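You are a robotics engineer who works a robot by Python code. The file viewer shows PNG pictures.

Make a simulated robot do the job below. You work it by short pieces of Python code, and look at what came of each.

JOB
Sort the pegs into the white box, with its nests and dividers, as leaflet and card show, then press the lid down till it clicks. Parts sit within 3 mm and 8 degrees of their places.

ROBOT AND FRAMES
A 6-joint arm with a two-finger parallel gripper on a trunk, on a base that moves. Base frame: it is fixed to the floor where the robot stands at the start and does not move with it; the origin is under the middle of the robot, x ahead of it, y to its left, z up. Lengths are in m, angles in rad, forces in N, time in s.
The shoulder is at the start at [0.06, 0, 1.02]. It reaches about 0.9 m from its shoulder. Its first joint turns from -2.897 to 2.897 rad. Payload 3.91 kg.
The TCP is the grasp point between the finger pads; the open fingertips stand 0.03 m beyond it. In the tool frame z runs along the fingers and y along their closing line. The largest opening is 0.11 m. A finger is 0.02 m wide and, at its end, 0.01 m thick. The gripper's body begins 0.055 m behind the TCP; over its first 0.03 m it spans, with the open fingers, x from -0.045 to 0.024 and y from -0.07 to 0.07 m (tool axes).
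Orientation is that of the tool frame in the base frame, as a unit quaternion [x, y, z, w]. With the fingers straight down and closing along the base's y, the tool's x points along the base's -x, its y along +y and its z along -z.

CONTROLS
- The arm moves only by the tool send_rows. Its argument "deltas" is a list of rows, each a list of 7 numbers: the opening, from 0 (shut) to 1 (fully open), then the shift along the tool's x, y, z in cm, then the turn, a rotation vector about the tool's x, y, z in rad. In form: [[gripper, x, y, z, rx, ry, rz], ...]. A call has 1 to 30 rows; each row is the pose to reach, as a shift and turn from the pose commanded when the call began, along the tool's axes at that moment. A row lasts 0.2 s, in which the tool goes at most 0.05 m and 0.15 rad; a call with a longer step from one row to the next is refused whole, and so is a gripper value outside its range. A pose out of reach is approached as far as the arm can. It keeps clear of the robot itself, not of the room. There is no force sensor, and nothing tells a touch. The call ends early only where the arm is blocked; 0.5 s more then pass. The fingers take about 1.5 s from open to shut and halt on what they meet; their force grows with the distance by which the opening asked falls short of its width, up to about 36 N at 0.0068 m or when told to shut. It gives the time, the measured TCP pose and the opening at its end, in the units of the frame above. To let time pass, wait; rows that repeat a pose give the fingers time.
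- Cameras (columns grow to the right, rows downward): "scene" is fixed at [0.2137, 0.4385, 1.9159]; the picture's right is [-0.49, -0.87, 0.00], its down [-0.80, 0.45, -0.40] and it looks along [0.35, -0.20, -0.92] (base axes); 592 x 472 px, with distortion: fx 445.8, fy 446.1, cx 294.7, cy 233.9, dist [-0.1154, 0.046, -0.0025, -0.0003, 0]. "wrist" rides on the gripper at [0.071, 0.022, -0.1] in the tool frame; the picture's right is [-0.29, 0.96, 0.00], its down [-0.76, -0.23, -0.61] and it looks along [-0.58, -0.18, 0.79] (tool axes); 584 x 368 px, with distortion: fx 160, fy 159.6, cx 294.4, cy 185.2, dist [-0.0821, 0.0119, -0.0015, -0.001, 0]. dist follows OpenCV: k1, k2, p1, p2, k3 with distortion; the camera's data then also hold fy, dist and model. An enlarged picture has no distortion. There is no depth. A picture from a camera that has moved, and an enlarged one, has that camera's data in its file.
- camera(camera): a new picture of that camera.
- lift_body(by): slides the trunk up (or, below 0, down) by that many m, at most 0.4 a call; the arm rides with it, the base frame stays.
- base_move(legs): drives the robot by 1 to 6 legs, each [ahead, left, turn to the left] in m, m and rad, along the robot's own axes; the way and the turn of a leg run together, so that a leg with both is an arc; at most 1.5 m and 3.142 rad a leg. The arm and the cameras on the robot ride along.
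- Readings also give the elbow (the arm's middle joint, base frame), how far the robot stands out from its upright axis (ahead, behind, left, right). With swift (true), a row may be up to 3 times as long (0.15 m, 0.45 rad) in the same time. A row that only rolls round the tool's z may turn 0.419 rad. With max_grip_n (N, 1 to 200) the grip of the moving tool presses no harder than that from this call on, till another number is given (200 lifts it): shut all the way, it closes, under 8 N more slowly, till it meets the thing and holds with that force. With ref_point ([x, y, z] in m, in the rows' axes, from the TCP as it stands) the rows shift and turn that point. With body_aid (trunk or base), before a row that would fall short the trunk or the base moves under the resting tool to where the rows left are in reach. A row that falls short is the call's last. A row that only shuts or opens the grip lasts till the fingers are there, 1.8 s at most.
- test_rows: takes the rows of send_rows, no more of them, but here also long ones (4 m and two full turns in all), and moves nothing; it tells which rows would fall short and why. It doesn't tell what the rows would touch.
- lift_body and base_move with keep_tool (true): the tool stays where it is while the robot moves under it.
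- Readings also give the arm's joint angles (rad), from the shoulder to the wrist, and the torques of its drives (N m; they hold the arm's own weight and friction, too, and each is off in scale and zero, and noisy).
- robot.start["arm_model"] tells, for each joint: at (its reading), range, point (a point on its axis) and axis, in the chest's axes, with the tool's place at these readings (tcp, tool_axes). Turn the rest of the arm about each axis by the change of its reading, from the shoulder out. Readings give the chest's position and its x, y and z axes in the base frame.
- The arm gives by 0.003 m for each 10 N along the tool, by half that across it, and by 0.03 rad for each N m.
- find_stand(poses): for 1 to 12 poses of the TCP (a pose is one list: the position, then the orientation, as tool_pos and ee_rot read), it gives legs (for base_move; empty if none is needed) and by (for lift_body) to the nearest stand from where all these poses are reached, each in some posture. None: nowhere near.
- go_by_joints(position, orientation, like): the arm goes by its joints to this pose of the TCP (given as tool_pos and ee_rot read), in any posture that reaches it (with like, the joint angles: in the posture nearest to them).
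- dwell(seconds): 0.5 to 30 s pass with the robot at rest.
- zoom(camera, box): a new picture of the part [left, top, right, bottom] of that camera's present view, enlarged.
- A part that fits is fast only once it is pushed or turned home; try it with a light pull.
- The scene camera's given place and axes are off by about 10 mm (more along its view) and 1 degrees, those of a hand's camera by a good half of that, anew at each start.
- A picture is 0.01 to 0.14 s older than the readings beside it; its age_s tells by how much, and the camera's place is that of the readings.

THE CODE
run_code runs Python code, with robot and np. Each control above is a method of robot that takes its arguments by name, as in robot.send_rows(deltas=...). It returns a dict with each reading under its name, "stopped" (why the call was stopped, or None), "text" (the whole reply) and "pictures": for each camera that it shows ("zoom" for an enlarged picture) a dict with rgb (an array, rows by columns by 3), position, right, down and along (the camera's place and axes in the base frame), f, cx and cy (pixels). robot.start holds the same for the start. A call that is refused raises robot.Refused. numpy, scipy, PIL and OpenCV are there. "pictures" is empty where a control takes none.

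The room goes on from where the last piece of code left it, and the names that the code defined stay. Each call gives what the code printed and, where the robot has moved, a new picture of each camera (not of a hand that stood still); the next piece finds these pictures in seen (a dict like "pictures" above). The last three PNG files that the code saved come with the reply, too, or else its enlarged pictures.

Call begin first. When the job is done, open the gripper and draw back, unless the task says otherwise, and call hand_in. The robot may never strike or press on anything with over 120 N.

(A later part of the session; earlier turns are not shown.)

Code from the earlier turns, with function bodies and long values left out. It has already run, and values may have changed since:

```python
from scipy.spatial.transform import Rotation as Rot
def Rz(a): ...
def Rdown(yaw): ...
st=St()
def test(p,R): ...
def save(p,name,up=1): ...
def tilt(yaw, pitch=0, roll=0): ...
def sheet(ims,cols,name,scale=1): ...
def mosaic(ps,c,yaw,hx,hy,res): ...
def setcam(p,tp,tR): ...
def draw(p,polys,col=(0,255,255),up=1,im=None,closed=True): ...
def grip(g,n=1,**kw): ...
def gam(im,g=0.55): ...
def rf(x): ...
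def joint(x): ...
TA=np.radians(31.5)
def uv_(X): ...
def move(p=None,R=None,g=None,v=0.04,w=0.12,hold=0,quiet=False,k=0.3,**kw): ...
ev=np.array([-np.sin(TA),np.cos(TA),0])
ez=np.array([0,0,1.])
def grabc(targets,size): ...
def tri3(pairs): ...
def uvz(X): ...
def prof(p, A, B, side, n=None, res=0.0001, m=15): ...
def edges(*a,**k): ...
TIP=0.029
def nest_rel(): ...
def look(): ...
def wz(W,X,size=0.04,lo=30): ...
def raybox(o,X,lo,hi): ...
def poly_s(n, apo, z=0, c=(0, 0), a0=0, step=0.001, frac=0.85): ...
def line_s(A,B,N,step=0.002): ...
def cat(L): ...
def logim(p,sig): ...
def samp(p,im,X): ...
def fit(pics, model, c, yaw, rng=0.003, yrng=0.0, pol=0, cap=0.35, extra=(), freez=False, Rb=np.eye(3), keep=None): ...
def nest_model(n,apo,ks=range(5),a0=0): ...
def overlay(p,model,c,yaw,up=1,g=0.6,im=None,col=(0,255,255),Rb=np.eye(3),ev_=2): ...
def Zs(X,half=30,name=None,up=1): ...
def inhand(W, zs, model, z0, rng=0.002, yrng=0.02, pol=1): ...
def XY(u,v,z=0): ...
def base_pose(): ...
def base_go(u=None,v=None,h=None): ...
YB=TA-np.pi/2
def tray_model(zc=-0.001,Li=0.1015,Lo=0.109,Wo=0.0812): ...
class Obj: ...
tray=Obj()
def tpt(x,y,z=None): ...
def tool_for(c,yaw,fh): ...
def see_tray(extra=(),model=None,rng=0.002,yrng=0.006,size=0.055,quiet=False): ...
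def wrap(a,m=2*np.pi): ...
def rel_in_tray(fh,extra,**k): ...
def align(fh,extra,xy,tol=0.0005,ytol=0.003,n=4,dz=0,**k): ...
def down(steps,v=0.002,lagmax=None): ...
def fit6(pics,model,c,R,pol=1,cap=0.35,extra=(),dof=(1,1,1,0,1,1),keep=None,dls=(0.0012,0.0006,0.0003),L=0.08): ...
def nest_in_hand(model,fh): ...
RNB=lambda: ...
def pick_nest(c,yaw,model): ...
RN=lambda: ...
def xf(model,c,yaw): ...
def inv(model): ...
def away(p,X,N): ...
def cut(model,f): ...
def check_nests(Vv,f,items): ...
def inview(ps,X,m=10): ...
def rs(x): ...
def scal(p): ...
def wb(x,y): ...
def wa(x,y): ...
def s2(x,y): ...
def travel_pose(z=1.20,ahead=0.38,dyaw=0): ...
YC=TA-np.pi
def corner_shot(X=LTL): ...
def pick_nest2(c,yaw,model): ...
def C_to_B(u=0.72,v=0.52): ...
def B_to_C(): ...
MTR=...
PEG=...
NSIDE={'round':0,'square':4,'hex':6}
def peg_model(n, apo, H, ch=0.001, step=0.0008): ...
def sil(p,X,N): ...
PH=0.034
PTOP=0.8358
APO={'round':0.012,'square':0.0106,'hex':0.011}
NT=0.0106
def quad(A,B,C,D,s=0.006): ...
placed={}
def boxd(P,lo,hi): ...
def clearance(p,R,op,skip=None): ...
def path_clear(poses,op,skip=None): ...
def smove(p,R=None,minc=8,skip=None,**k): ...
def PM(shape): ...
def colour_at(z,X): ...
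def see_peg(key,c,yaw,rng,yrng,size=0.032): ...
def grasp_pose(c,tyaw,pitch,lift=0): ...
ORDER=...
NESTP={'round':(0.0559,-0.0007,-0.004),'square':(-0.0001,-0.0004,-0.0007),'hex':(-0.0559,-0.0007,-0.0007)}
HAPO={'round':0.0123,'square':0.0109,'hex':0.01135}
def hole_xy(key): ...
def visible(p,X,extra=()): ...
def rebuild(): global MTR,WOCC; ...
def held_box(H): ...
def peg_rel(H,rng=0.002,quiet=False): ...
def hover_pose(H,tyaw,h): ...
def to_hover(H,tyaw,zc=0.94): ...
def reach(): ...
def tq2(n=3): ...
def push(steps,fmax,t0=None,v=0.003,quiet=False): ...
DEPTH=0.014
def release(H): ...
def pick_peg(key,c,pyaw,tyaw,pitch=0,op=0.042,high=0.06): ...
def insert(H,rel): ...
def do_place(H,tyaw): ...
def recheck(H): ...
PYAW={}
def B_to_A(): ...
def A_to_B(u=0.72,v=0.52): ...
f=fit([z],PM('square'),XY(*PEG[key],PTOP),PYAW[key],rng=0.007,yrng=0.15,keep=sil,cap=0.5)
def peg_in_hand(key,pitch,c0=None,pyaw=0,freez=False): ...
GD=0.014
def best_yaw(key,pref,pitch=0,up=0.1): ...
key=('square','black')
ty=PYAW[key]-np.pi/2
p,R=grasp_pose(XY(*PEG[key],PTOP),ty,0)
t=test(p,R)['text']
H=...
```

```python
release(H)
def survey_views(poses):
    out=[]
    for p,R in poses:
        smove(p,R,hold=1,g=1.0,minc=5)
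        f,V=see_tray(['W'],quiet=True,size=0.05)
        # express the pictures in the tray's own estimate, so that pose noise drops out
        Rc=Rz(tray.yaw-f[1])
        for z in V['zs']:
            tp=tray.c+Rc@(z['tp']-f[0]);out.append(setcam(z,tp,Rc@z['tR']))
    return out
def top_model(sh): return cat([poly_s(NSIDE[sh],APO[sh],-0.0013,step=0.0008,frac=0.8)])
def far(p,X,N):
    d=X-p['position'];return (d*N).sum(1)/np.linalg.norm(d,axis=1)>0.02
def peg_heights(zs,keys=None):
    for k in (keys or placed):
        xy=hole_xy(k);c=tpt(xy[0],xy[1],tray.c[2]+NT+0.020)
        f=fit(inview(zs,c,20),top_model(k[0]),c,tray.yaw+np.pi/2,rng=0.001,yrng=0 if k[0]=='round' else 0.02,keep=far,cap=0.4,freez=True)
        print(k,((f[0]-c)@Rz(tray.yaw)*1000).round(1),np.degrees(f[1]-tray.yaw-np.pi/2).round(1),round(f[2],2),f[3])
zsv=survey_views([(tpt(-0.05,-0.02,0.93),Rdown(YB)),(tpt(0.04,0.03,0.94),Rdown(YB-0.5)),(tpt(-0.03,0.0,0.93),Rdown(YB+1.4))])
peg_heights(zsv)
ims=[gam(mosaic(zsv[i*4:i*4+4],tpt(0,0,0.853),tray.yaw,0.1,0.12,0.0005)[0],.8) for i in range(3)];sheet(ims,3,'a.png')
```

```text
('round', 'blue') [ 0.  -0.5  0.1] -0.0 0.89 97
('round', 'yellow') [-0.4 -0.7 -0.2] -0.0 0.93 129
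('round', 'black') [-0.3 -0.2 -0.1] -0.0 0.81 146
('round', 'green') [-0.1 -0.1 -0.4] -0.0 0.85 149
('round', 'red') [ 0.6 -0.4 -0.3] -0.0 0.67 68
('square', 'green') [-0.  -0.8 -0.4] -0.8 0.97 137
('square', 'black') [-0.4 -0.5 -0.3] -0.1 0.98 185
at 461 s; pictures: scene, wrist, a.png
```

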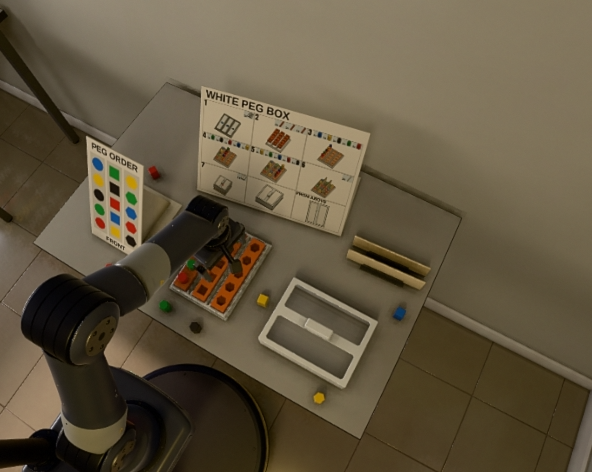

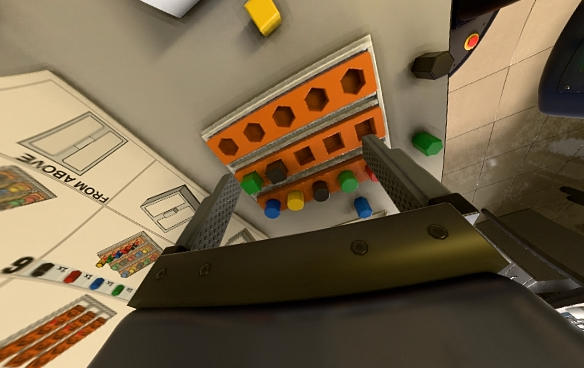

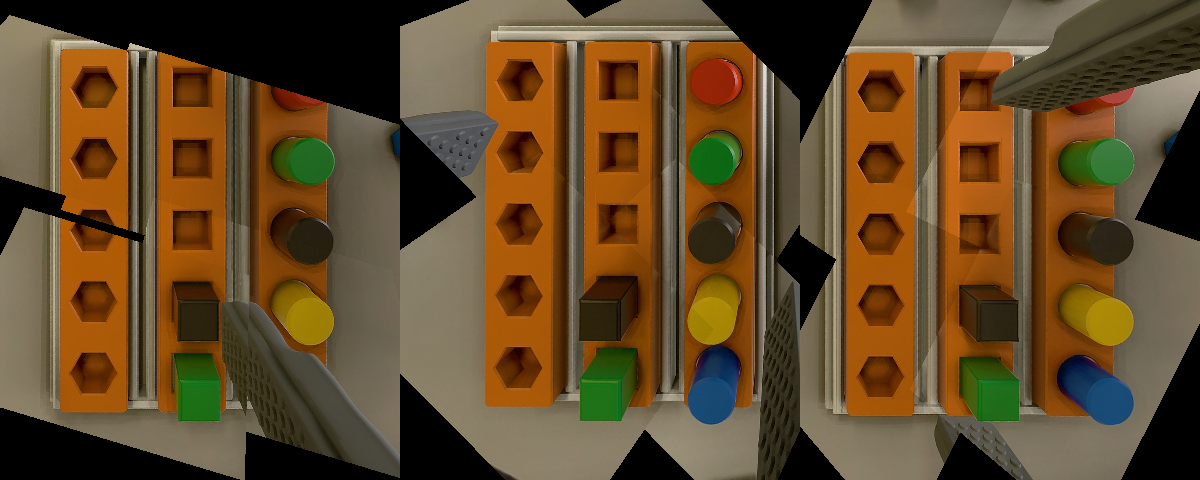

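```python
def insert(H,rel):
    h=rel[2];d=h+DEPTH
    F,t0=push([h+0.001,h+0.004,h+0.008,d-0.002,d+0.001,d+0.003,d+0.0045,d+0.006],8)
    rel,dy,tl,f,zs=peg_rel(H)
    return rel[2]<-DEPTH+0.0022,zs
smove(XY(0.74,0.10,1.10),Rdown(YB),g=0.38);B_to_C()
key=('square','red');PEG[key]=(1.090,-0.131)
o=best_yaw(key,YC)
ty=YC+wrap(PYAW[key]-YC,np.pi/2);print(np.degrees(ty-YC))
for pitch in (0,0.15,-0.15):
    for t in (ty,ty+np.pi/2):
        p,R=grasp_pose(XY(*PEG[key],PTOP),t,pitch);print(pitch,np.degrees(t-YC).round(),path_clear([(p,R),(p+ez*0.1,R)],0.042,key))
```

```text
base uv [0.7195 0.6117] heading -58.6 stopped None t 467.5
base uv [1.647  0.6115] heading -149.4 stopped None t 476.0
base uv [1.6314 0.2102] heading -149.2 stopped None t 478.8
base uv [ 1.6024 -0.0579] heading -148.1 stopped None t 480.9
base uv [ 1.568  -0.1138] heading -149.0 stopped None t 482.2
('square', 'red') [(-119, (11, 'card')), (-29, (4, 'card')), (61, (0, 'card')), (151, (0, 'card'))]
-29.35097966277781
0 -29.0 (4, 'card')
0 61.0 (0, 'card')
0.15 -29.0 (0, 'card')
0.15 61.0 (14, 'card')
-0.15 -29.0 (14, 'card')
-0.15 61.0 (0, 'card')
at 482 s; pictures: scene, wrist
```

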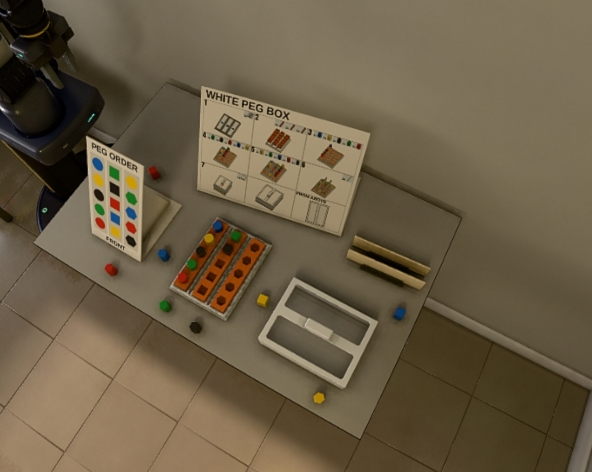

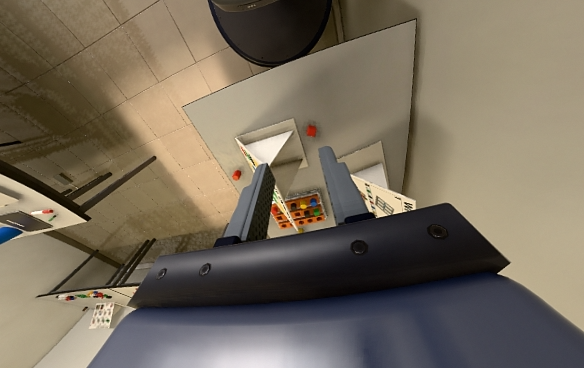

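```python
GD=0.012
for pitch in (-0.2,-0.3):
    for t in (ty,ty-np.pi/2):
        p,R=grasp_pose(XY(*PEG[key],PTOP),t,pitch);print(pitch,np.degrees(t-YC).round(),path_clear([(p,R),(p+ez*0.11,R)],0.042,key))
t=ty-np.pi/2;pitch=-0.2
smove(XY(1.19,-0.19,1.10),Rdown(YC-0.8))
smove(XY(1.17,-0.19,0.95),tilt(t,pitch))
H=pick_peg(key,XY(*PEG[key],PTOP),PYAW[key],t,pitch=pitch)
smove(st.cp+ez*0.04-ev*0.02,skip=key,v=0.02)
smove(XY(1.18,-0.19,0.96),skip=key,v=0.025)
smove(XY(1.20,-0.19,1.15),Rdown(YC-0.8),skip=key,v=0.03)
save(H['img'],'a.png')
```

```text
-0.2 -29.0 (16, 'card')
-0.2 -119.0 (18, 'leaflet')
-0.3 -29.0 (23, 'card')
-0.3 -119.0 (8, 'leaflet')
  peg ('square', 'red') uv [ 1.0874 -0.1319] yaw -29.2 score 0.84 84 rgb [125.  25.   9.]
  peg ('square', 'red') uv [ 1.0863 -0.132 ] yaw -29.3 score 0.75 84 rgb [103.  26.  14.]
  peg ('square', 'red') uv [ 1.0863 -0.1305] yaw -29.2 score 0.65 84 rgb [107.  32.  21.]
  in hand [ 1.3 -0.7 -0. ] 0.72 52 opening 0.0201
at 499 s; pictures: scene, wrist, a.png
```

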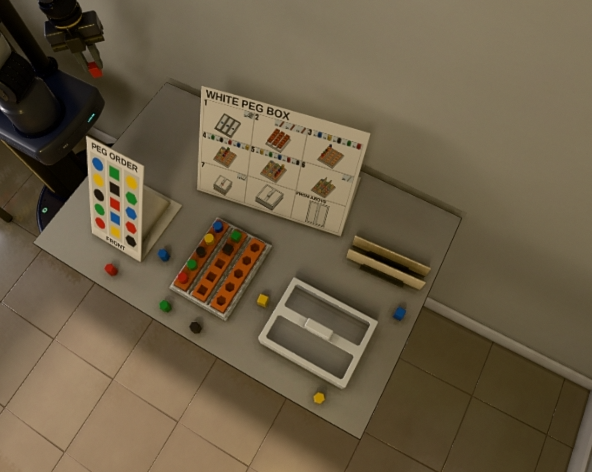

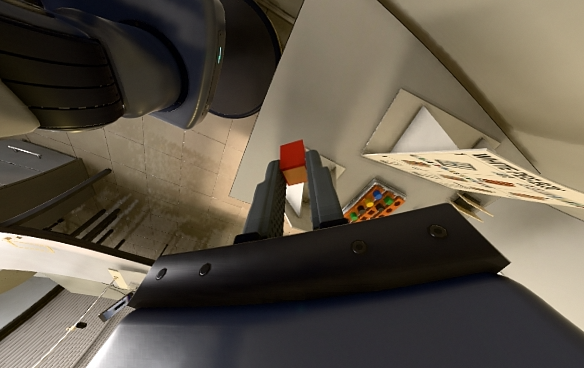

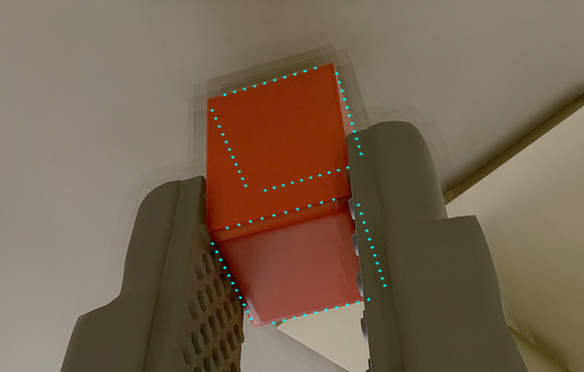

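```python
C_to_B(0.62,0.52)
smove(XY(0.77,0.08,1.0),tilt(YB,H['pitch']),skip=key);recheck(H)
do_place(H,YB)
GD=0.014
best_yaw(('square','blue'),YB);best_yaw(('square','yellow'),YB);
```

```text
base uv [ 1.6274 -0.0406] heading -148.9 stopped None t 502.4
base uv [1.6272 0.613 ] heading -59.2 stopped None t 509.7
base uv [0.6155 0.6068] heading -59.2 stopped None t 514.8
base uv [0.6205 0.5218] heading -58.4 stopped None t 516.2
  in hand [ 1.4 -0.8 -0. ] 0.79 51 opening 0.0201
  peg foot to hole mm [ 0.5  0.6 29.6] yaw -0.1 tilt [-1. -0.] | tray [0.77   0.01   0.8226] 31.27 0.77 1000
  peg foot to hole mm [0.4 0.1 5.2] yaw -0.1 tilt [-1.  1.] | tray [0.7696 0.0105 0.8221] 31.27 0.79 833
  cmd:went/force 6:5.4/0N 9:9.2/1N 13:12.2/0N 17:16.3/0N 20:18.6/1N 22:18.7/10N
  peg foot to hole mm [ -0.1  -0.3 -13.9] yaw -0.2 tilt [-4. -1.] | tray [0.771  0.0099 0.8222] 31.41 0.82 753
('square', 'blue') [(-90, (29, 'lid')), (0, (43, 'lid')), (90, (29, 'lid')), (180, (43, 'lid'))]
('square', 'yellow') [(-171, (1, 'lid')), (-81, (25, 'lid')), (9, (1, 'lid')), (99, (25, 'lid'))]
at 530 s; pictures: scene, wrist, a.png
```

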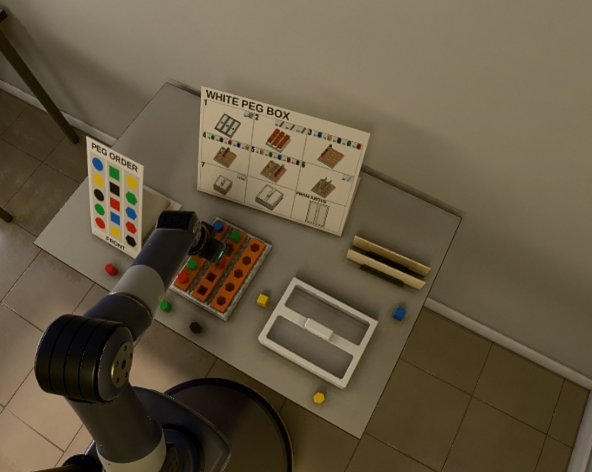

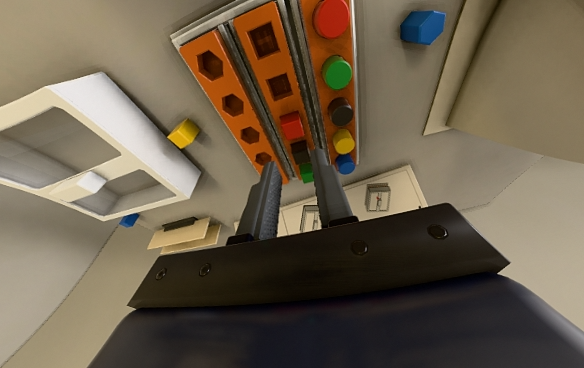

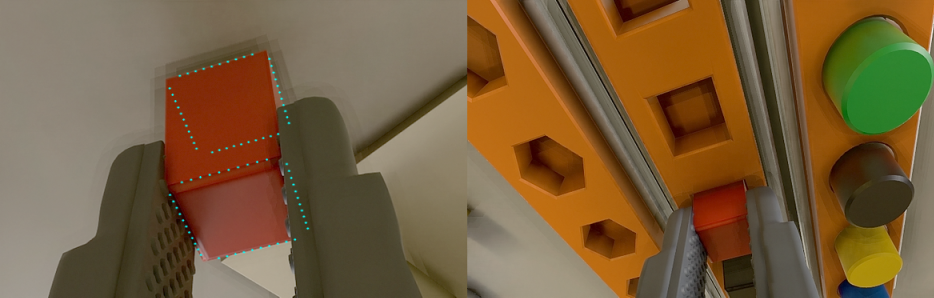

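```python
def do_peg(key,pref,place_yaw=None,pitch=0):
    sym=2*np.pi/NSIDE[key[0]]
    ty=pref+wrap(PYAW[key]-np.pi/2-pref,sym)
    global H
    H=pick_peg(key,XY(*PEG[key],PTOP),PYAW[key],ty,pitch=pitch)
    do_place(H,YB if place_yaw is None else place_yaw)
do_peg(('square','blue'),YB)
```

```text
peg ('square', 'blue') uv [ 0.3158 -0.0939] yaw -0.3 score 0.89 84 rgb [  8.  61. 102.]
  peg ('square', 'blue') uv [ 0.3165 -0.0936] yaw -0.1 score 0.93 84 rgb [ 6. 51. 86.]
  peg ('square', 'blue') uv [ 0.3163 -0.0937] yaw -0.1 score 0.88 84 rgb [ 4. 44. 76.]
  in hand [0.9 0.1 0.4] 0.85 44 opening 0.0196
  peg foot to hole mm [ 0.6 -0.1 29.9] yaw -0.2 tilt [-3. -1.] | tray [0.7699 0.0105 0.8215] 31.35 0.89 798
  peg foot to hole mm [-0.6 -0.3  2.8] yaw -0.3 tilt [-4. -1.] | tray [0.7699 0.0103 0.8225] 31.39 0.87 670
  cmd:went/force 4:2.3/2N 7:5.6/1N 11:10.4/0N 15:14.4/0N 18:17.0/5N 20:17.1/7N 21:17.2/11N
  peg foot to hole mm [ -0.5  -0.5 -13.1] yaw -0.2 tilt [-4.  0.] | tray [0.7691 0.0109 0.8217] 31.34 0.8 636
at 556 s; pictures: scene, wrist, a.png
```

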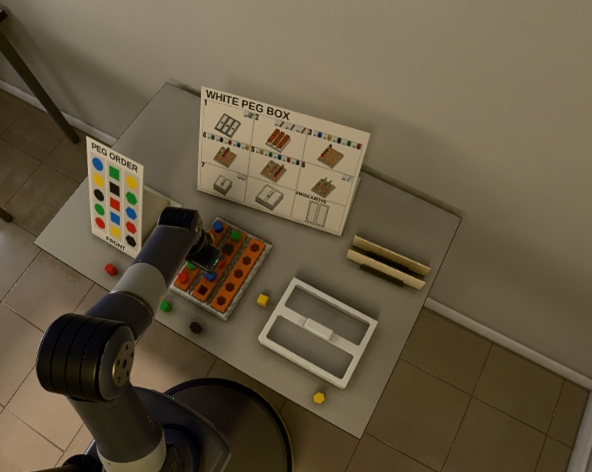

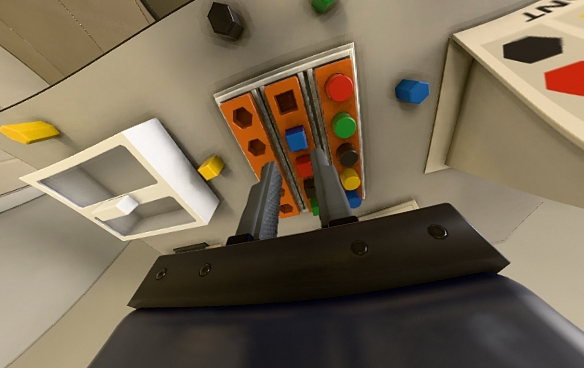

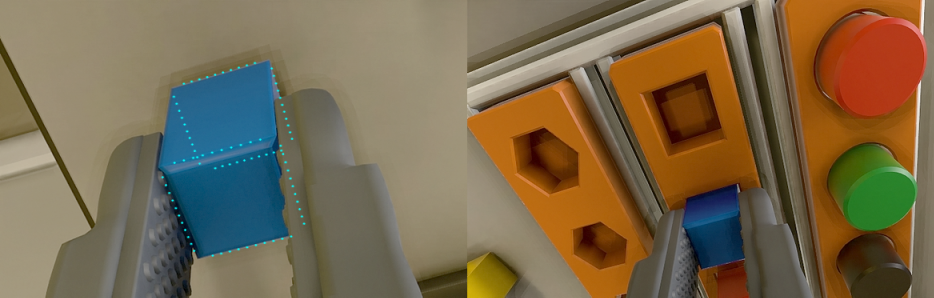

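```python
do_peg(('square','yellow'),YB-1.4)
for k in ORDER['hex']: best_yaw(('hex',k),YB)
```

```text
peg ('square', 'yellow') uv [0.6275 0.0373] yaw 8.2 score 0.88 84 rgb [165. 125.   1.]
  peg ('square', 'yellow') uv [0.6281 0.0369] yaw 8.0 score 0.85 84 rgb [116.  88.   1.]
  peg ('square', 'yellow') uv [0.6281 0.0372] yaw 7.8 score 0.91 84 rgb [119.  90.   1.]
  in hand [0.1 0.1 0.1] 0.79 46 opening 0.02
  peg foot to hole mm [ 0.2  0.6 28.8] yaw 0.0 tilt [-1. -1.] | tray [0.7701 0.0101 0.8226] 31.04 0.83 340
  peg foot to hole mm [1.  0.5 5.4] yaw 0.2 tilt [-1. -1.] | tray [0.7698 0.0106 0.8223] 30.99 0.84 252
  peg foot to hole mm [-0.   0.2  4.9] yaw 0.2 tilt [ 0. -3.] | tray [0.7686 0.0101 0.823 ] 30.87 0.84 255
  cmd:went/force 6:5.2/-0N 9:7.1/-0N 13:11.6/-0N 17:15.5/-2N 20:17.9/2N 22:18.0/6N 23:18.1/13N
  peg foot to hole mm [ -0.7  -0.3 -12.9] yaw -0.2 tilt [-2. -2.] | tray [0.7703 0.0103 0.8223] 31.35 0.81 183
('hex', 'yellow') [(-139, (11, 'lid')), (-79, (4, 'lid')), (-19, (22, 'lid')), (41, (11, 'lid')), (101, (4, 'lid')), (161, (22, 'lid'))]
('hex', 'green') [(-135, (53, ('hex', 'black'))), (-75, (68, ('hex', 'black'))), (-15, (42, ('hex', 'black'))), (45, (53, ('hex', 'black'))), (105, (68, ('hex', 'black'))), (165, (42, ('hex', 'black')))]
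('hex', 'blue') [(-171, (0, 'card')), (-111, (0, 'card')), (-51, (0, 'card')), (9, (0, 'card')), (69, (5, 'card')), (129, (0, 'card'))]
('hex', 'red') [(-169, (25, 'card')), (-109, (30, 'card')), (-49, (33, 'card')), (11, (48, 'card')), (71, (30, 'card')), (131, (33, 'card'))]
('hex', 'black') [(-179, (43, ('hex', 'green'))), (-119, (63, ('hex', 'green'))), (-59, (57, ('hex', 'green'))), (1, (43, ('hex', 'green'))), (61, (63, ('hex', 'green'))), (121, (57, ('hex', 'green')))]
at 580 s; pictures: scene, wrist, a.png
```

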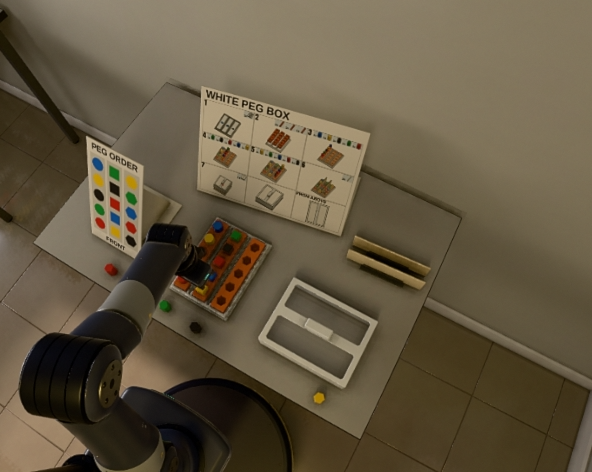

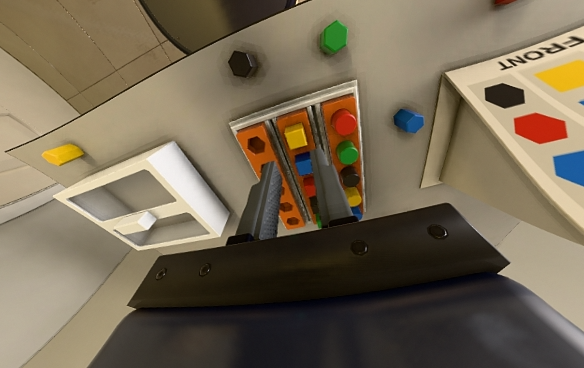

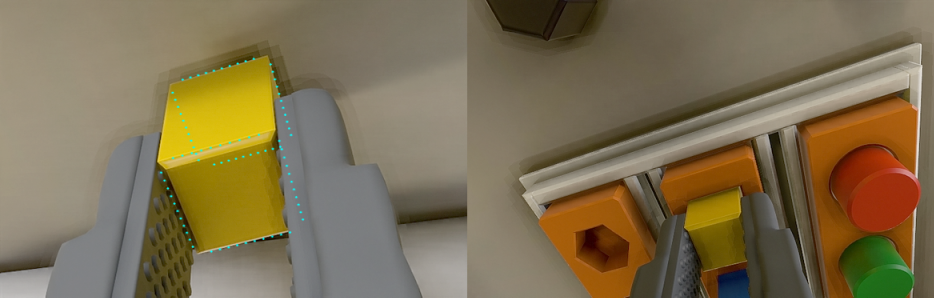

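```python
APO['hex']=0.0109
def peg_rel(H,rng=0.002,quiet=False):
    xy=hole_xy(H['key']);W=look()
    zs=[wz(W,tpt(xy[0]*0.8,xy[1]+0.025,tray.c[2]+NT),0.05),wz(W,tpt(0,np.clip(xy[1]*0.5+0.04,0,0.08)),0.10)]
    f=fit(zs,MTR,tray.c,tray.yaw,rng=rng,yrng=0,pol=-1,keep=away,extra=[held_box(H),'W'],freez=False)
    Rt=tilt(0,H['pitch']);Rw=W['tR']@Rt.T
    bot=W['tp']+Rw@(H['c']-ez*PH);rel=(bot-f[0])@Rz(f[1])-[xy[0],xy[1],NT]
    sym={'round':0,'square':np.pi/2,'hex':np.pi/3}[H['key'][0]]
    ya=np.arctan2(Rw[1,0],Rw[0,0]);dy=wrap(ya+H['yaw']-(f[1]+np.pi/2+NESTP[H['key'][0]][2]),sym) if sym else 0
    tl=Rot.from_matrix(Rw@Rz(ya).T).as_rotvec()
    if not quiet: print('  peg foot to hole mm',(rel*1000).round(1),'yaw',np.degrees(dy).round(1),'tilt',(tl[:2]*1000).round(0),'| tray',uvz(f[0]),round(f[2],2),f[3])
    return rel,dy,tl,f,zs
tray.c=XY(0.7700,0.0104,0.8224);tray.yaw=np.radians(31.27)
key=('hex','yellow');ty=YB-0.33+wrap(PYAW[key]-np.pi/2-YB+0.33,np.pi/3)
H=pick_peg(key,XY(*PEG[key],PTOP),PYAW[key],ty)
rel,f,zs=to_hover(H,YB-0.52)
sheet([H['img'],overlay(zs[0],MTR,f[0],f[1])],2,'a.png')
```

```text
peg ('hex', 'yellow') uv [0.3982 0.1748] yaw -19.8 score 0.83 65 rgb [182. 136.   0.]
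  peg ('hex', 'yellow') uv [0.3976 0.1761] yaw -19.8 score 0.84 78 rgb [166. 123.   0.]
  peg ('hex', 'yellow') uv [0.3983 0.1763] yaw -19.4 score 0.78 78 rgb [155. 115.   0.]
  in hand [0.1 0.4 0.4] 0.79 51 opening 0.0206
  peg foot to hole mm [-2.5  0.  30.4] yaw 0.1 tilt [ 5. -1.] | tray [0.77   0.0104 0.8224] 0.79 720
  peg foot to hole mm [ 0.8 -1.1  4.8] yaw 0.1 tilt [ 5. -1.] | tray [0.769  0.0109 0.8224] 0.77 587
  peg foot to hole mm [ 0.3 -0.   4.5] yaw 0.1 tilt [ 6. -1.] | tray [0.7698 0.0107 0.8224] 0.82 581
at 596 s; pictures: scene, wrist, a.png
```

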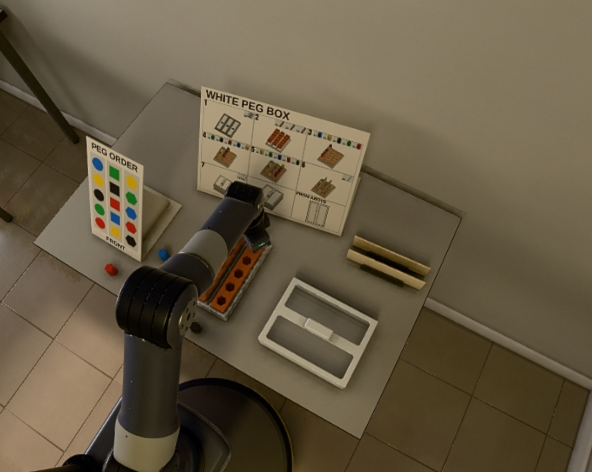

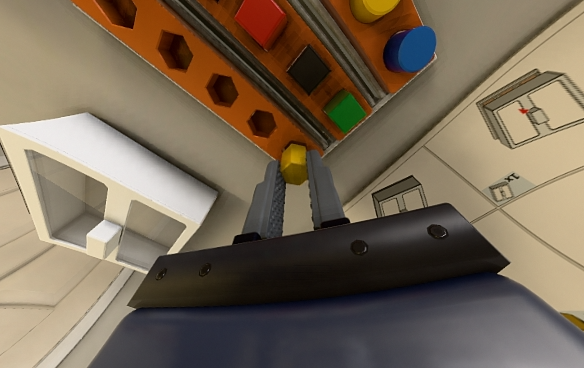

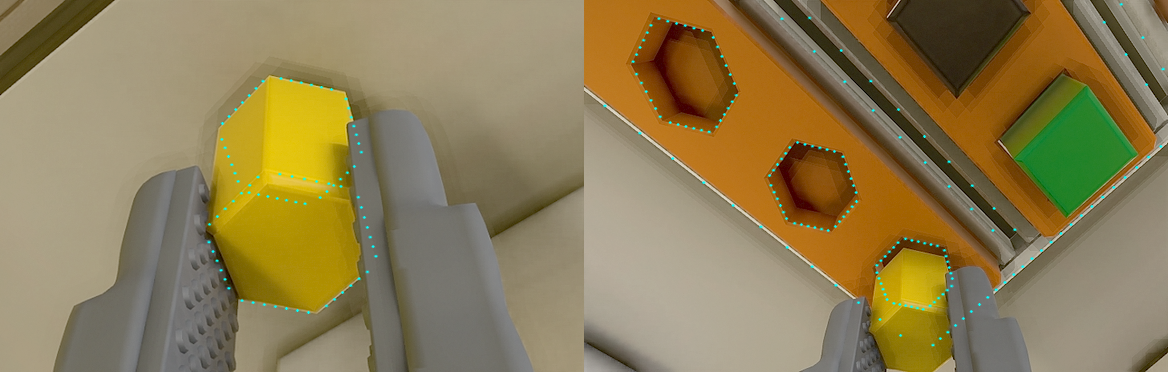

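```python
ok,zs=insert(H,rel);assert ok
release(H)
do_peg(('hex','green'),YB,YB-0.52)
key=('hex','blue');PEG[key]=(0.917,0.060)
for pitch in (0,-0.15,-0.25): best_yaw(key,YB,pitch,0.07)
```

```text
cmd:went/force 5:5.3/-0N 8:8.5/-0N 12:12.2/-0N 16:16.9/2N 19:17.0/9N
  peg foot to hole mm [ -0.    0.8 -13.3] yaw 0.1 tilt [ 2. -1.] | tray [0.7706 0.0109 0.8224] 0.78 534
  peg ('hex', 'green') uv [0.8345 0.1693] yaw -15.7 score 0.84 78 rgb [11. 95. 13.]
  peg ('hex', 'green') uv [0.8344 0.1698] yaw -15.7 score 0.84 78 rgb [ 9. 75.  6.]
  peg ('hex', 'green') uv [0.8344 0.1701] yaw -15.2 score 0.85 78 rgb [10. 75.  6.]
  in hand [ 0.2  0.2 -0.4] 0.81 51 opening 0.0209
  peg foot to hole mm [-0.3 -2.6 30.8] yaw -0.3 tilt [-3. -2.] | tray [0.7699 0.0116 0.8224] 0.78 655
  peg foot to hole mm [ 0.5 -0.3  4.2] yaw -0.2 tilt [-3. -2.] | tray [0.7707 0.0111 0.8224] 0.79 577
  cmd:went/force 5:5.1/0N 8:9.5/-1N 12:13.5/-1N 16:18.0/-1N 19:18.1/7N 21:18.2/12N
  peg foot to hole mm [  0.7   0.1 -13.7] yaw -0.2 tilt [-6. -2.] | tray [0.7699 0.0111 0.8224] 0.78 556
('hex', 'blue') [(-171, (0, 'card')), (-111, (0, 'card')), (-51, (0, 'card')), (9, (0, 'card')), (69, (4, 'card')), (129, (0, 'card'))]
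('hex', 'blue') [(-171, (0, 'card')), (-111, (0, 'card')), (-51, (0, 'card')), (9, (0, 'card')), (69, (17, 'card')), (129, (0, 'card'))]
('hex', 'blue') [(-171, (0, 'card')), (-111, (0, 'card')), (-51, (0, 'card')), (9, (1, 'card')), (69, (26, 'card')), (129, (0, 'card'))]
at 626 s; pictures: scene, wrist, a.png
```

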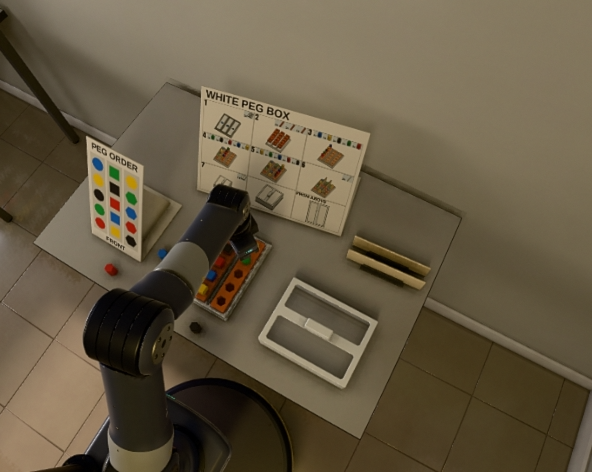

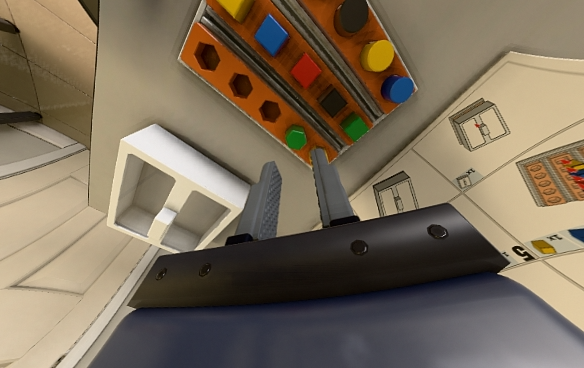

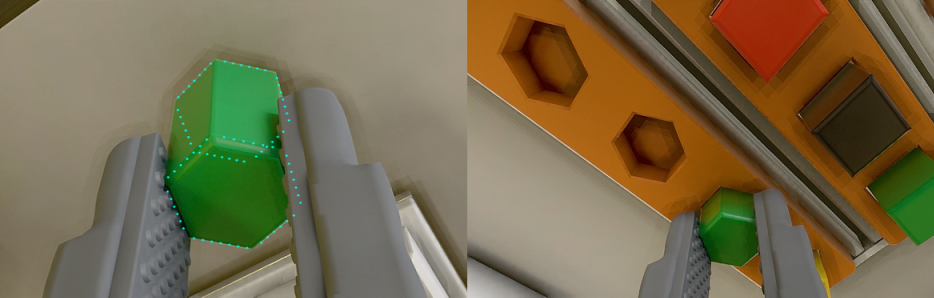

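```python
GD=0.012
ty=YB+1.2+wrap(PYAW[key]-np.pi/2-YB-1.2,np.pi/3)
smove(XY(0.83,0.08,0.95),tilt(ty,-0.25),skip=key)
H=pick_peg(key,XY(*PEG[key],PTOP),PYAW[key],ty,pitch=-0.25)
smove(st.cp+ez*0.04,skip=key,v=0.02)
smove(XY(0.83,0.08,0.945),skip=key,v=0.025)
do_place(H,YB-0.52)
GD=0.014
```

```text
peg ('hex', 'blue') uv [0.9155 0.0589] yaw 8.7 score 0.86 78 rgb [ 9. 54. 95.]
  peg ('hex', 'blue') uv [0.9156 0.0595] yaw 8.7 score 0.88 78 rgb [ 7. 45. 79.]
  peg ('hex', 'blue') uv [0.9153 0.0595] yaw 9.4 score 0.87 78 rgb [ 7. 39. 72.]
  in hand [ 0.6 -0.  -0.2] 0.83 58 opening 0.021
  peg foot to hole mm [-0.3 -1.5 30.4] yaw 0.1 tilt [-0.  3.] | tray [0.7706 0.0113 0.8224] 0.81 588
  peg foot to hole mm [ 0.2 -0.9  3.3] yaw 0.1 tilt [2. 2.] | tray [0.7702 0.0116 0.8224] 0.73 503
  peg foot to hole mm [-0.9 -0.   3.9] yaw 0.2 tilt [1. 1.] | tray [0.7709 0.0115 0.8224] 0.72 503
  peg foot to hole mm [0.2 0.7 4.5] yaw 0.1 tilt [-1.  2.] | tray [0.7698 0.0114 0.8224] 0.72 497
  peg foot to hole mm [-0.4 -0.6  2.7] yaw 0.2 tilt [2. 2.] | tray [0.7704 0.012  0.8224] 0.76 502
  peg foot to hole mm [-0.4  0.7  3.8] yaw 0.2 tilt [-1.  2.] | tray [0.7704 0.0116 0.8224] 0.73 500
  cmd:went/force 5:4.8/-0N 8:8.2/0N 12:12.7/-1N 16:17.3/-0N 19:17.0/6N 21:17.1/8N 22:17.1/12N
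  peg foot to hole mm [  0.6   0.4 -13.5] yaw 0.2 tilt [-0. -3.] | tray [0.7697 0.0117 0.8224] 0.75 483
at 654 s; pictures: scene, wrist, a.png
```

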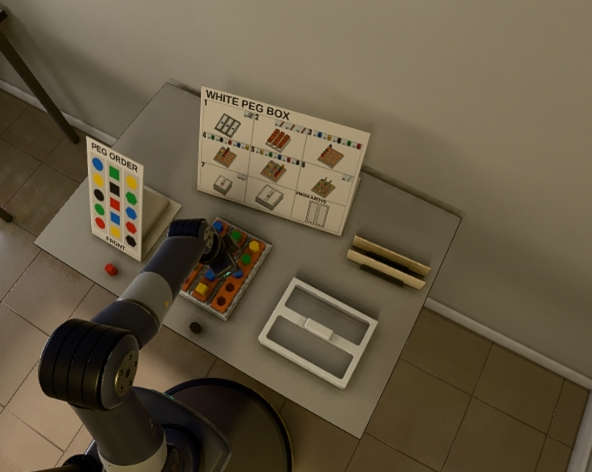

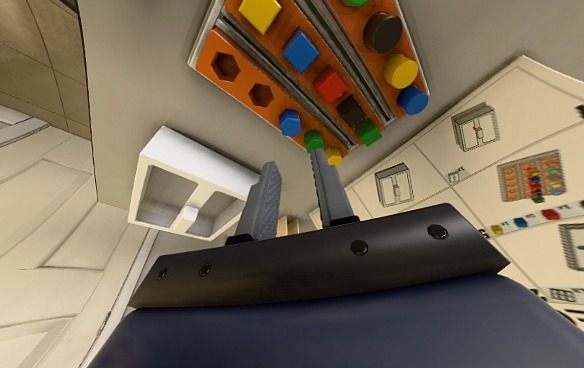

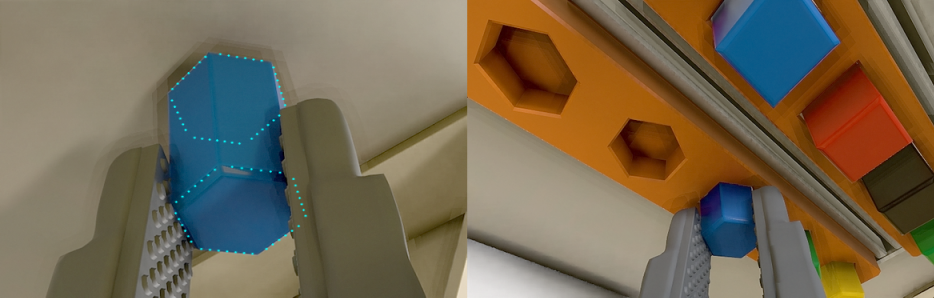

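```python
key=('hex','red');PEG[key]=(1.017,0.162)
ty=YB+0.2+wrap(PYAW[key]-np.pi/2-YB-0.2,np.pi/3)
smove(XY(0.87,0.17,0.95),Rdown(ty),skip=key,minc=15)
H=pick_peg(key,XY(*PEG[key],PTOP),PYAW[key],ty)
smove(st.cp+ez*0.07,skip=key,v=0.02)
smove(XY(0.87,0.17,0.945),skip=key,minc=15)
do_place(H,YB-0.52)
```

```text
peg ('hex', 'red') uv [1.0156 0.1603] yaw 9.3 score 0.82 78 rgb [134.  22.   2.]
  peg ('hex', 'red') uv [1.0153 0.1604] yaw 8.8 score 0.82 78 rgb [104.  17.   1.]
  peg ('hex', 'red') uv [1.0144 0.1605] yaw 9.0 score 0.84 78 rgb [91. 13.  1.]
  in hand [-0.6  0.  -0.3] 0.77 53 opening 0.0211
  peg foot to hole mm [-1.5 -1.9 29.3] yaw 0.2 tilt [ 2. -2.] | tray [0.769  0.0117 0.8224] 0.7 474
  peg foot to hole mm [1.4 0.  5.5] yaw 0.1 tilt [ 3. -1.] | tray [0.7702 0.012  0.8224] 0.78 390
  peg foot to hole mm [ 0.3 -2.4  3.7] yaw 0.1 tilt [ 2. -1.] | tray [0.7694 0.0135 0.8224] 0.62 404
  peg foot to hole mm [0.3 2.5 4.1] yaw 0.1 tilt [ 3. -1.] | tray [0.7692 0.0114 0.8224] 0.77 375
  peg foot to hole mm [-0.4 -0.1  3.5] yaw 0.1 tilt [ 3. -2.] | tray [0.7701 0.0118 0.8224] 0.76 390
  cmd:went/force 4:4.6/1N 7:5.1/5N 11:9.8/0N 15:16.4/-0N 18:17.9/3N 20:18.0/9N
  peg foot to hole mm [  0.   -0.  -14.3] yaw 0.1 tilt [ 1. -3.] | tray [0.7703 0.01   0.8224] 0.81 375
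at 680 s; pictures: scene, wrist, a.png
```

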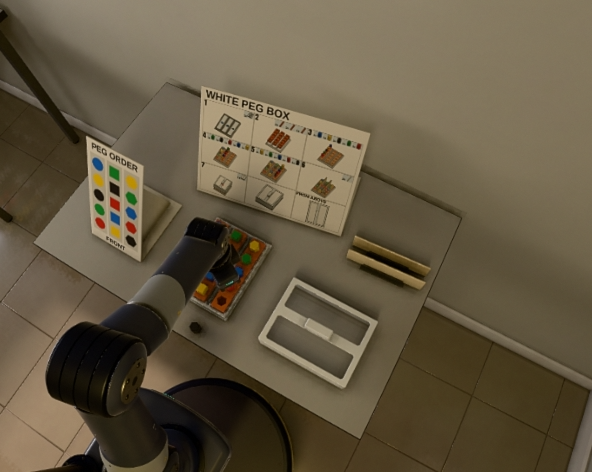

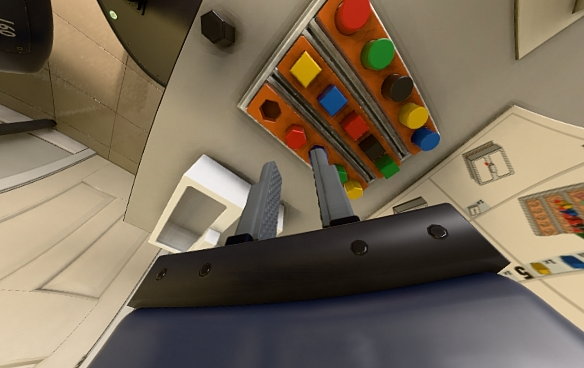

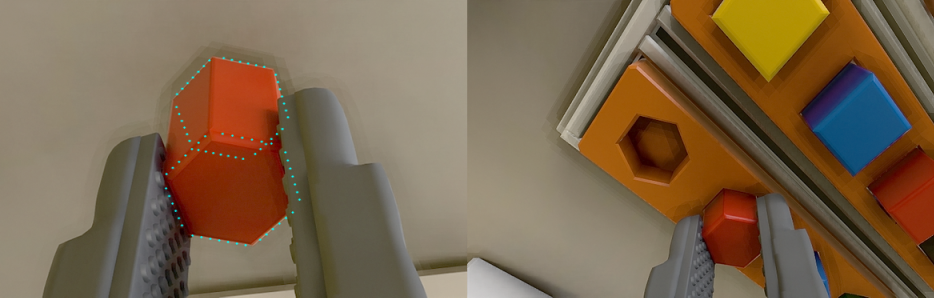

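```python
key=('hex','black');PEG[key]=(0.738,0.177)
ty=YB+wrap(PYAW[key]-np.pi/2-YB,np.pi/3)
H=pick_peg(key,XY(*PEG[key],PTOP),PYAW[key],ty)
# weight the target hole more heavily
xy=hole_xy(key);hm=inv(poly_s(6,HAPO['hex'],NT-0.001,xy,np.pi/2,step=0.0003));MTR=cat([MTR,hm])
tray.c=XY(0.7700,0.0108,0.8224)
rel,f,zs=to_hover(H,YB-0.52)
z=wz(look(),tpt(xy[0],xy[1],0.835),0.025)
sheet([H['img'],overlay(z,MTR,f[0],f[1],ev_=3)],2,'a.png')
```

```text
peg ('hex', 'black') uv [0.7383 0.1766] yaw -0.1 score 0.71 78 rgb [19. 13.  3.]
  peg ('hex', 'black') uv [0.7379 0.1764] yaw -0.2 score 0.7 78 rgb [18. 13.  2.]
  peg ('hex', 'black') uv [0.7376 0.1781] yaw 0.0 score 0.71 78 rgb [17. 12.  2.]
  in hand [ 1.1 -0.   0. ] 0.77 49 opening 0.021
  peg foot to hole mm [-0.9  0.4 28.6] yaw 0.3 tilt [ 1. -5.] | tray [0.7697 0.0109 0.8224] 0.86 475
  peg foot to hole mm [0.1 0.6 5.4] yaw 0.3 tilt [ 1. -3.] | tray [0.7692 0.0103 0.8224] 0.8 162
  peg foot to hole mm [-0.1 -0.4  4.9] yaw 0.3 tilt [ 1. -5.] | tray [0.7698 0.0104 0.8224] 0.81 200
at 692 s; pictures: scene, wrist, a.png
```

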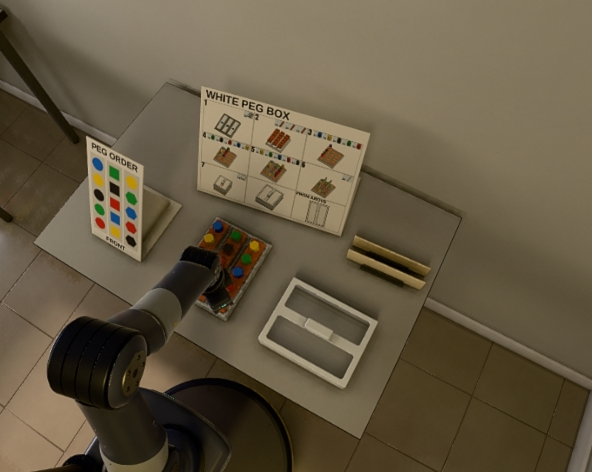

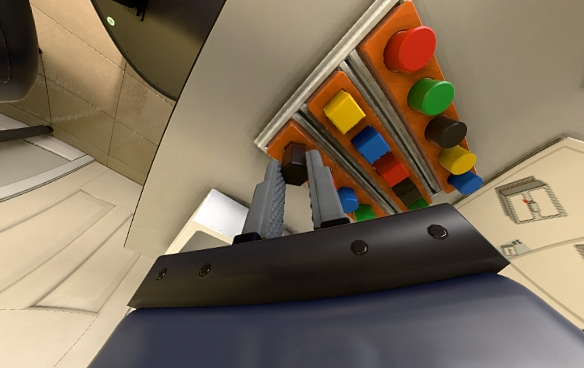

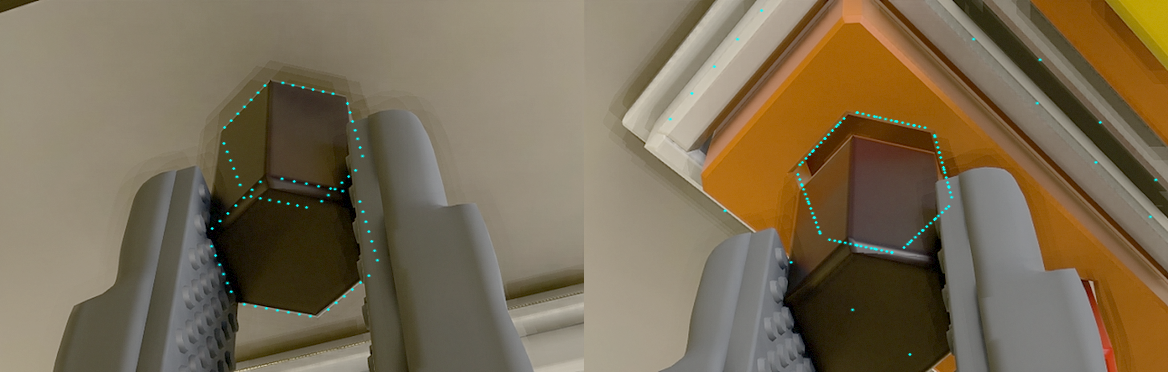

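```python
ok,zs=insert(H,rel);assert ok
release(H)
zsv=survey_views([(tpt(-0.05,0.02,0.95),Rdown(YB)),(tpt(0.03,0.03,0.95),Rdown(YB-0.6)),(tpt(-0.03,-0.01,0.94),Rdown(YB+1.4)),(tpt(0.0,-0.02,0.94),Rdown(YB-1.4))])
peg_heights(zsv)
ims=[gam(mosaic(zsv[i*4:i*4+4],tpt(0,0,0.853),tray.yaw+np.pi,0.1,0.13,0.0005)[0],.8) for i in (0,3)];sheet(ims,2,'a.png',1.3)
```

```text
cmd:went/force 6:5.4/1N 9:9.0/-1N 13:12.6/-1N 17:17.1/-0N 20:18.4/3N 22:18.4/4N 23:18.5/9N
  peg foot to hole mm [ -0.1  -1.  -13.7] yaw -0.2 tilt [6. 2.] | tray [0.7707 0.011  0.8224] 0.87 140
('round', 'blue') [-0.   0.1 -0. ] -0.0 0.95 136
('round', 'yellow') [-0.4  0.  -0. ] -0.0 0.95 159
('round', 'black') [-0.4  0.3  0. ] -0.0 0.85 269
('round', 'green') [-0.4  0.1 -0.2] -0.0 0.9 201
('round', 'red') [ 0.2 -0.3  0.1] -0.0 0.75 155
('square', 'green') [ 0.1 -0.5 -0.2] -0.3 0.93 189
('square', 'black') [-0.3 -0.1  0.2] -0.3 0.93 275
('square', 'red') [ 0.  -0.2 -0.1] -0.3 0.85 245
('square', 'blue') [-0.5 -0.5 -0.1] -0.3 0.96 197
('square', 'yellow') [-0.6 -0.5 -0.1] 0.1 0.97 325
('hex', 'yellow') [-0.2  0.4 -0.3] 0.2 0.93 139
('hex', 'green') [-0.3  0.4  0.1] -0.1 0.96 169
('hex', 'blue') [0.  0.5 0.2] -0.0 0.98 234
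('hex', 'red') [-0.5  0.1 -0.2] 0.7 0.89 169
('hex', 'black') [-0.2 -0.3 -0.1] -1.0 0.94 156
at 714 s; pictures: scene, wrist, a.png
```

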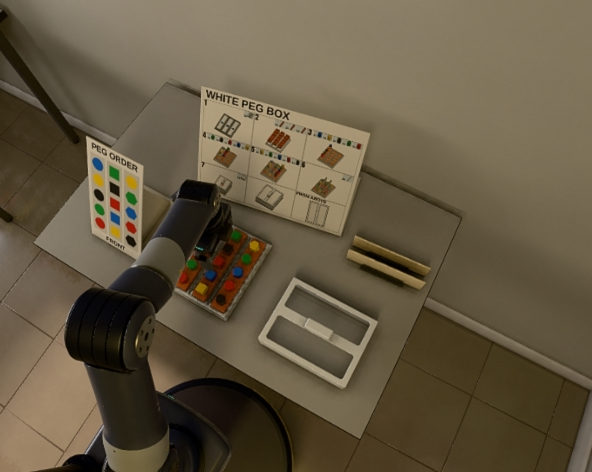

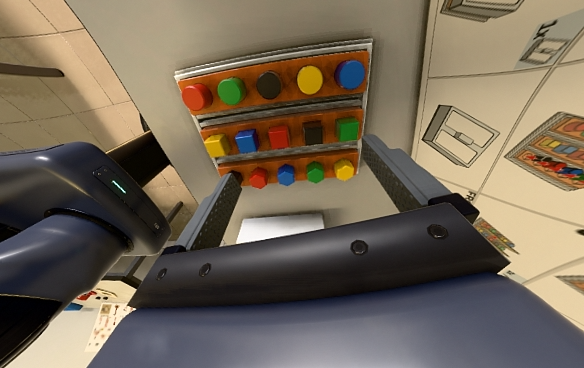

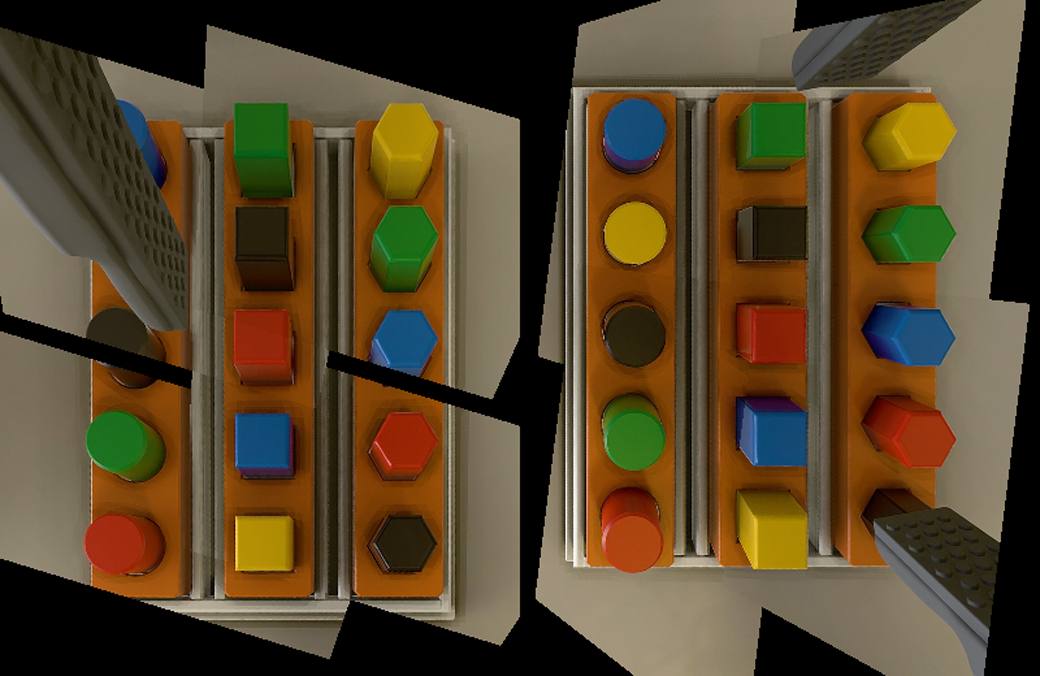

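```python
smove(XY(0.68,0.05,1.02),Rdown(YB),g=0.25)
base_go(0.58,0.46,YB)
dyaw=TA+np.radians(3.6)
dc=XY(0.397,-0.197,0.855);dd=np.array([np.cos(dyaw),np.sin(dyaw),0]);dn=np.cross(ez,dd)
dviews=[]
for p,R in [(XY(0.40,-0.10,0.97),Rdown(YB)),(XY(0.385,-0.197,0.96),Rdown(dyaw))]:
    smove(p,R,hold=1,g=0.6);dviews.append(grabc([dc+dd*0.07,dc,dc-dd*0.07],0.045))
ims=[gam(mosaic([v['W']]+v['zs'],dc,dyaw,0.135,0.06,0.00025)[0],.8) for v in dviews];sheet(ims,1,'a.png')
for v in dviews: print((v['W']['position']-dc)@np.c_[dd,dn,ez])
```

```text
base uv [0.5847 0.4601] heading -58.4 stopped None t 717.7
[0.0329 0.1622 0.2032]
[-0.0793  0.0193  0.1924]
at 723 s; pictures: scene, wrist, a.png
```

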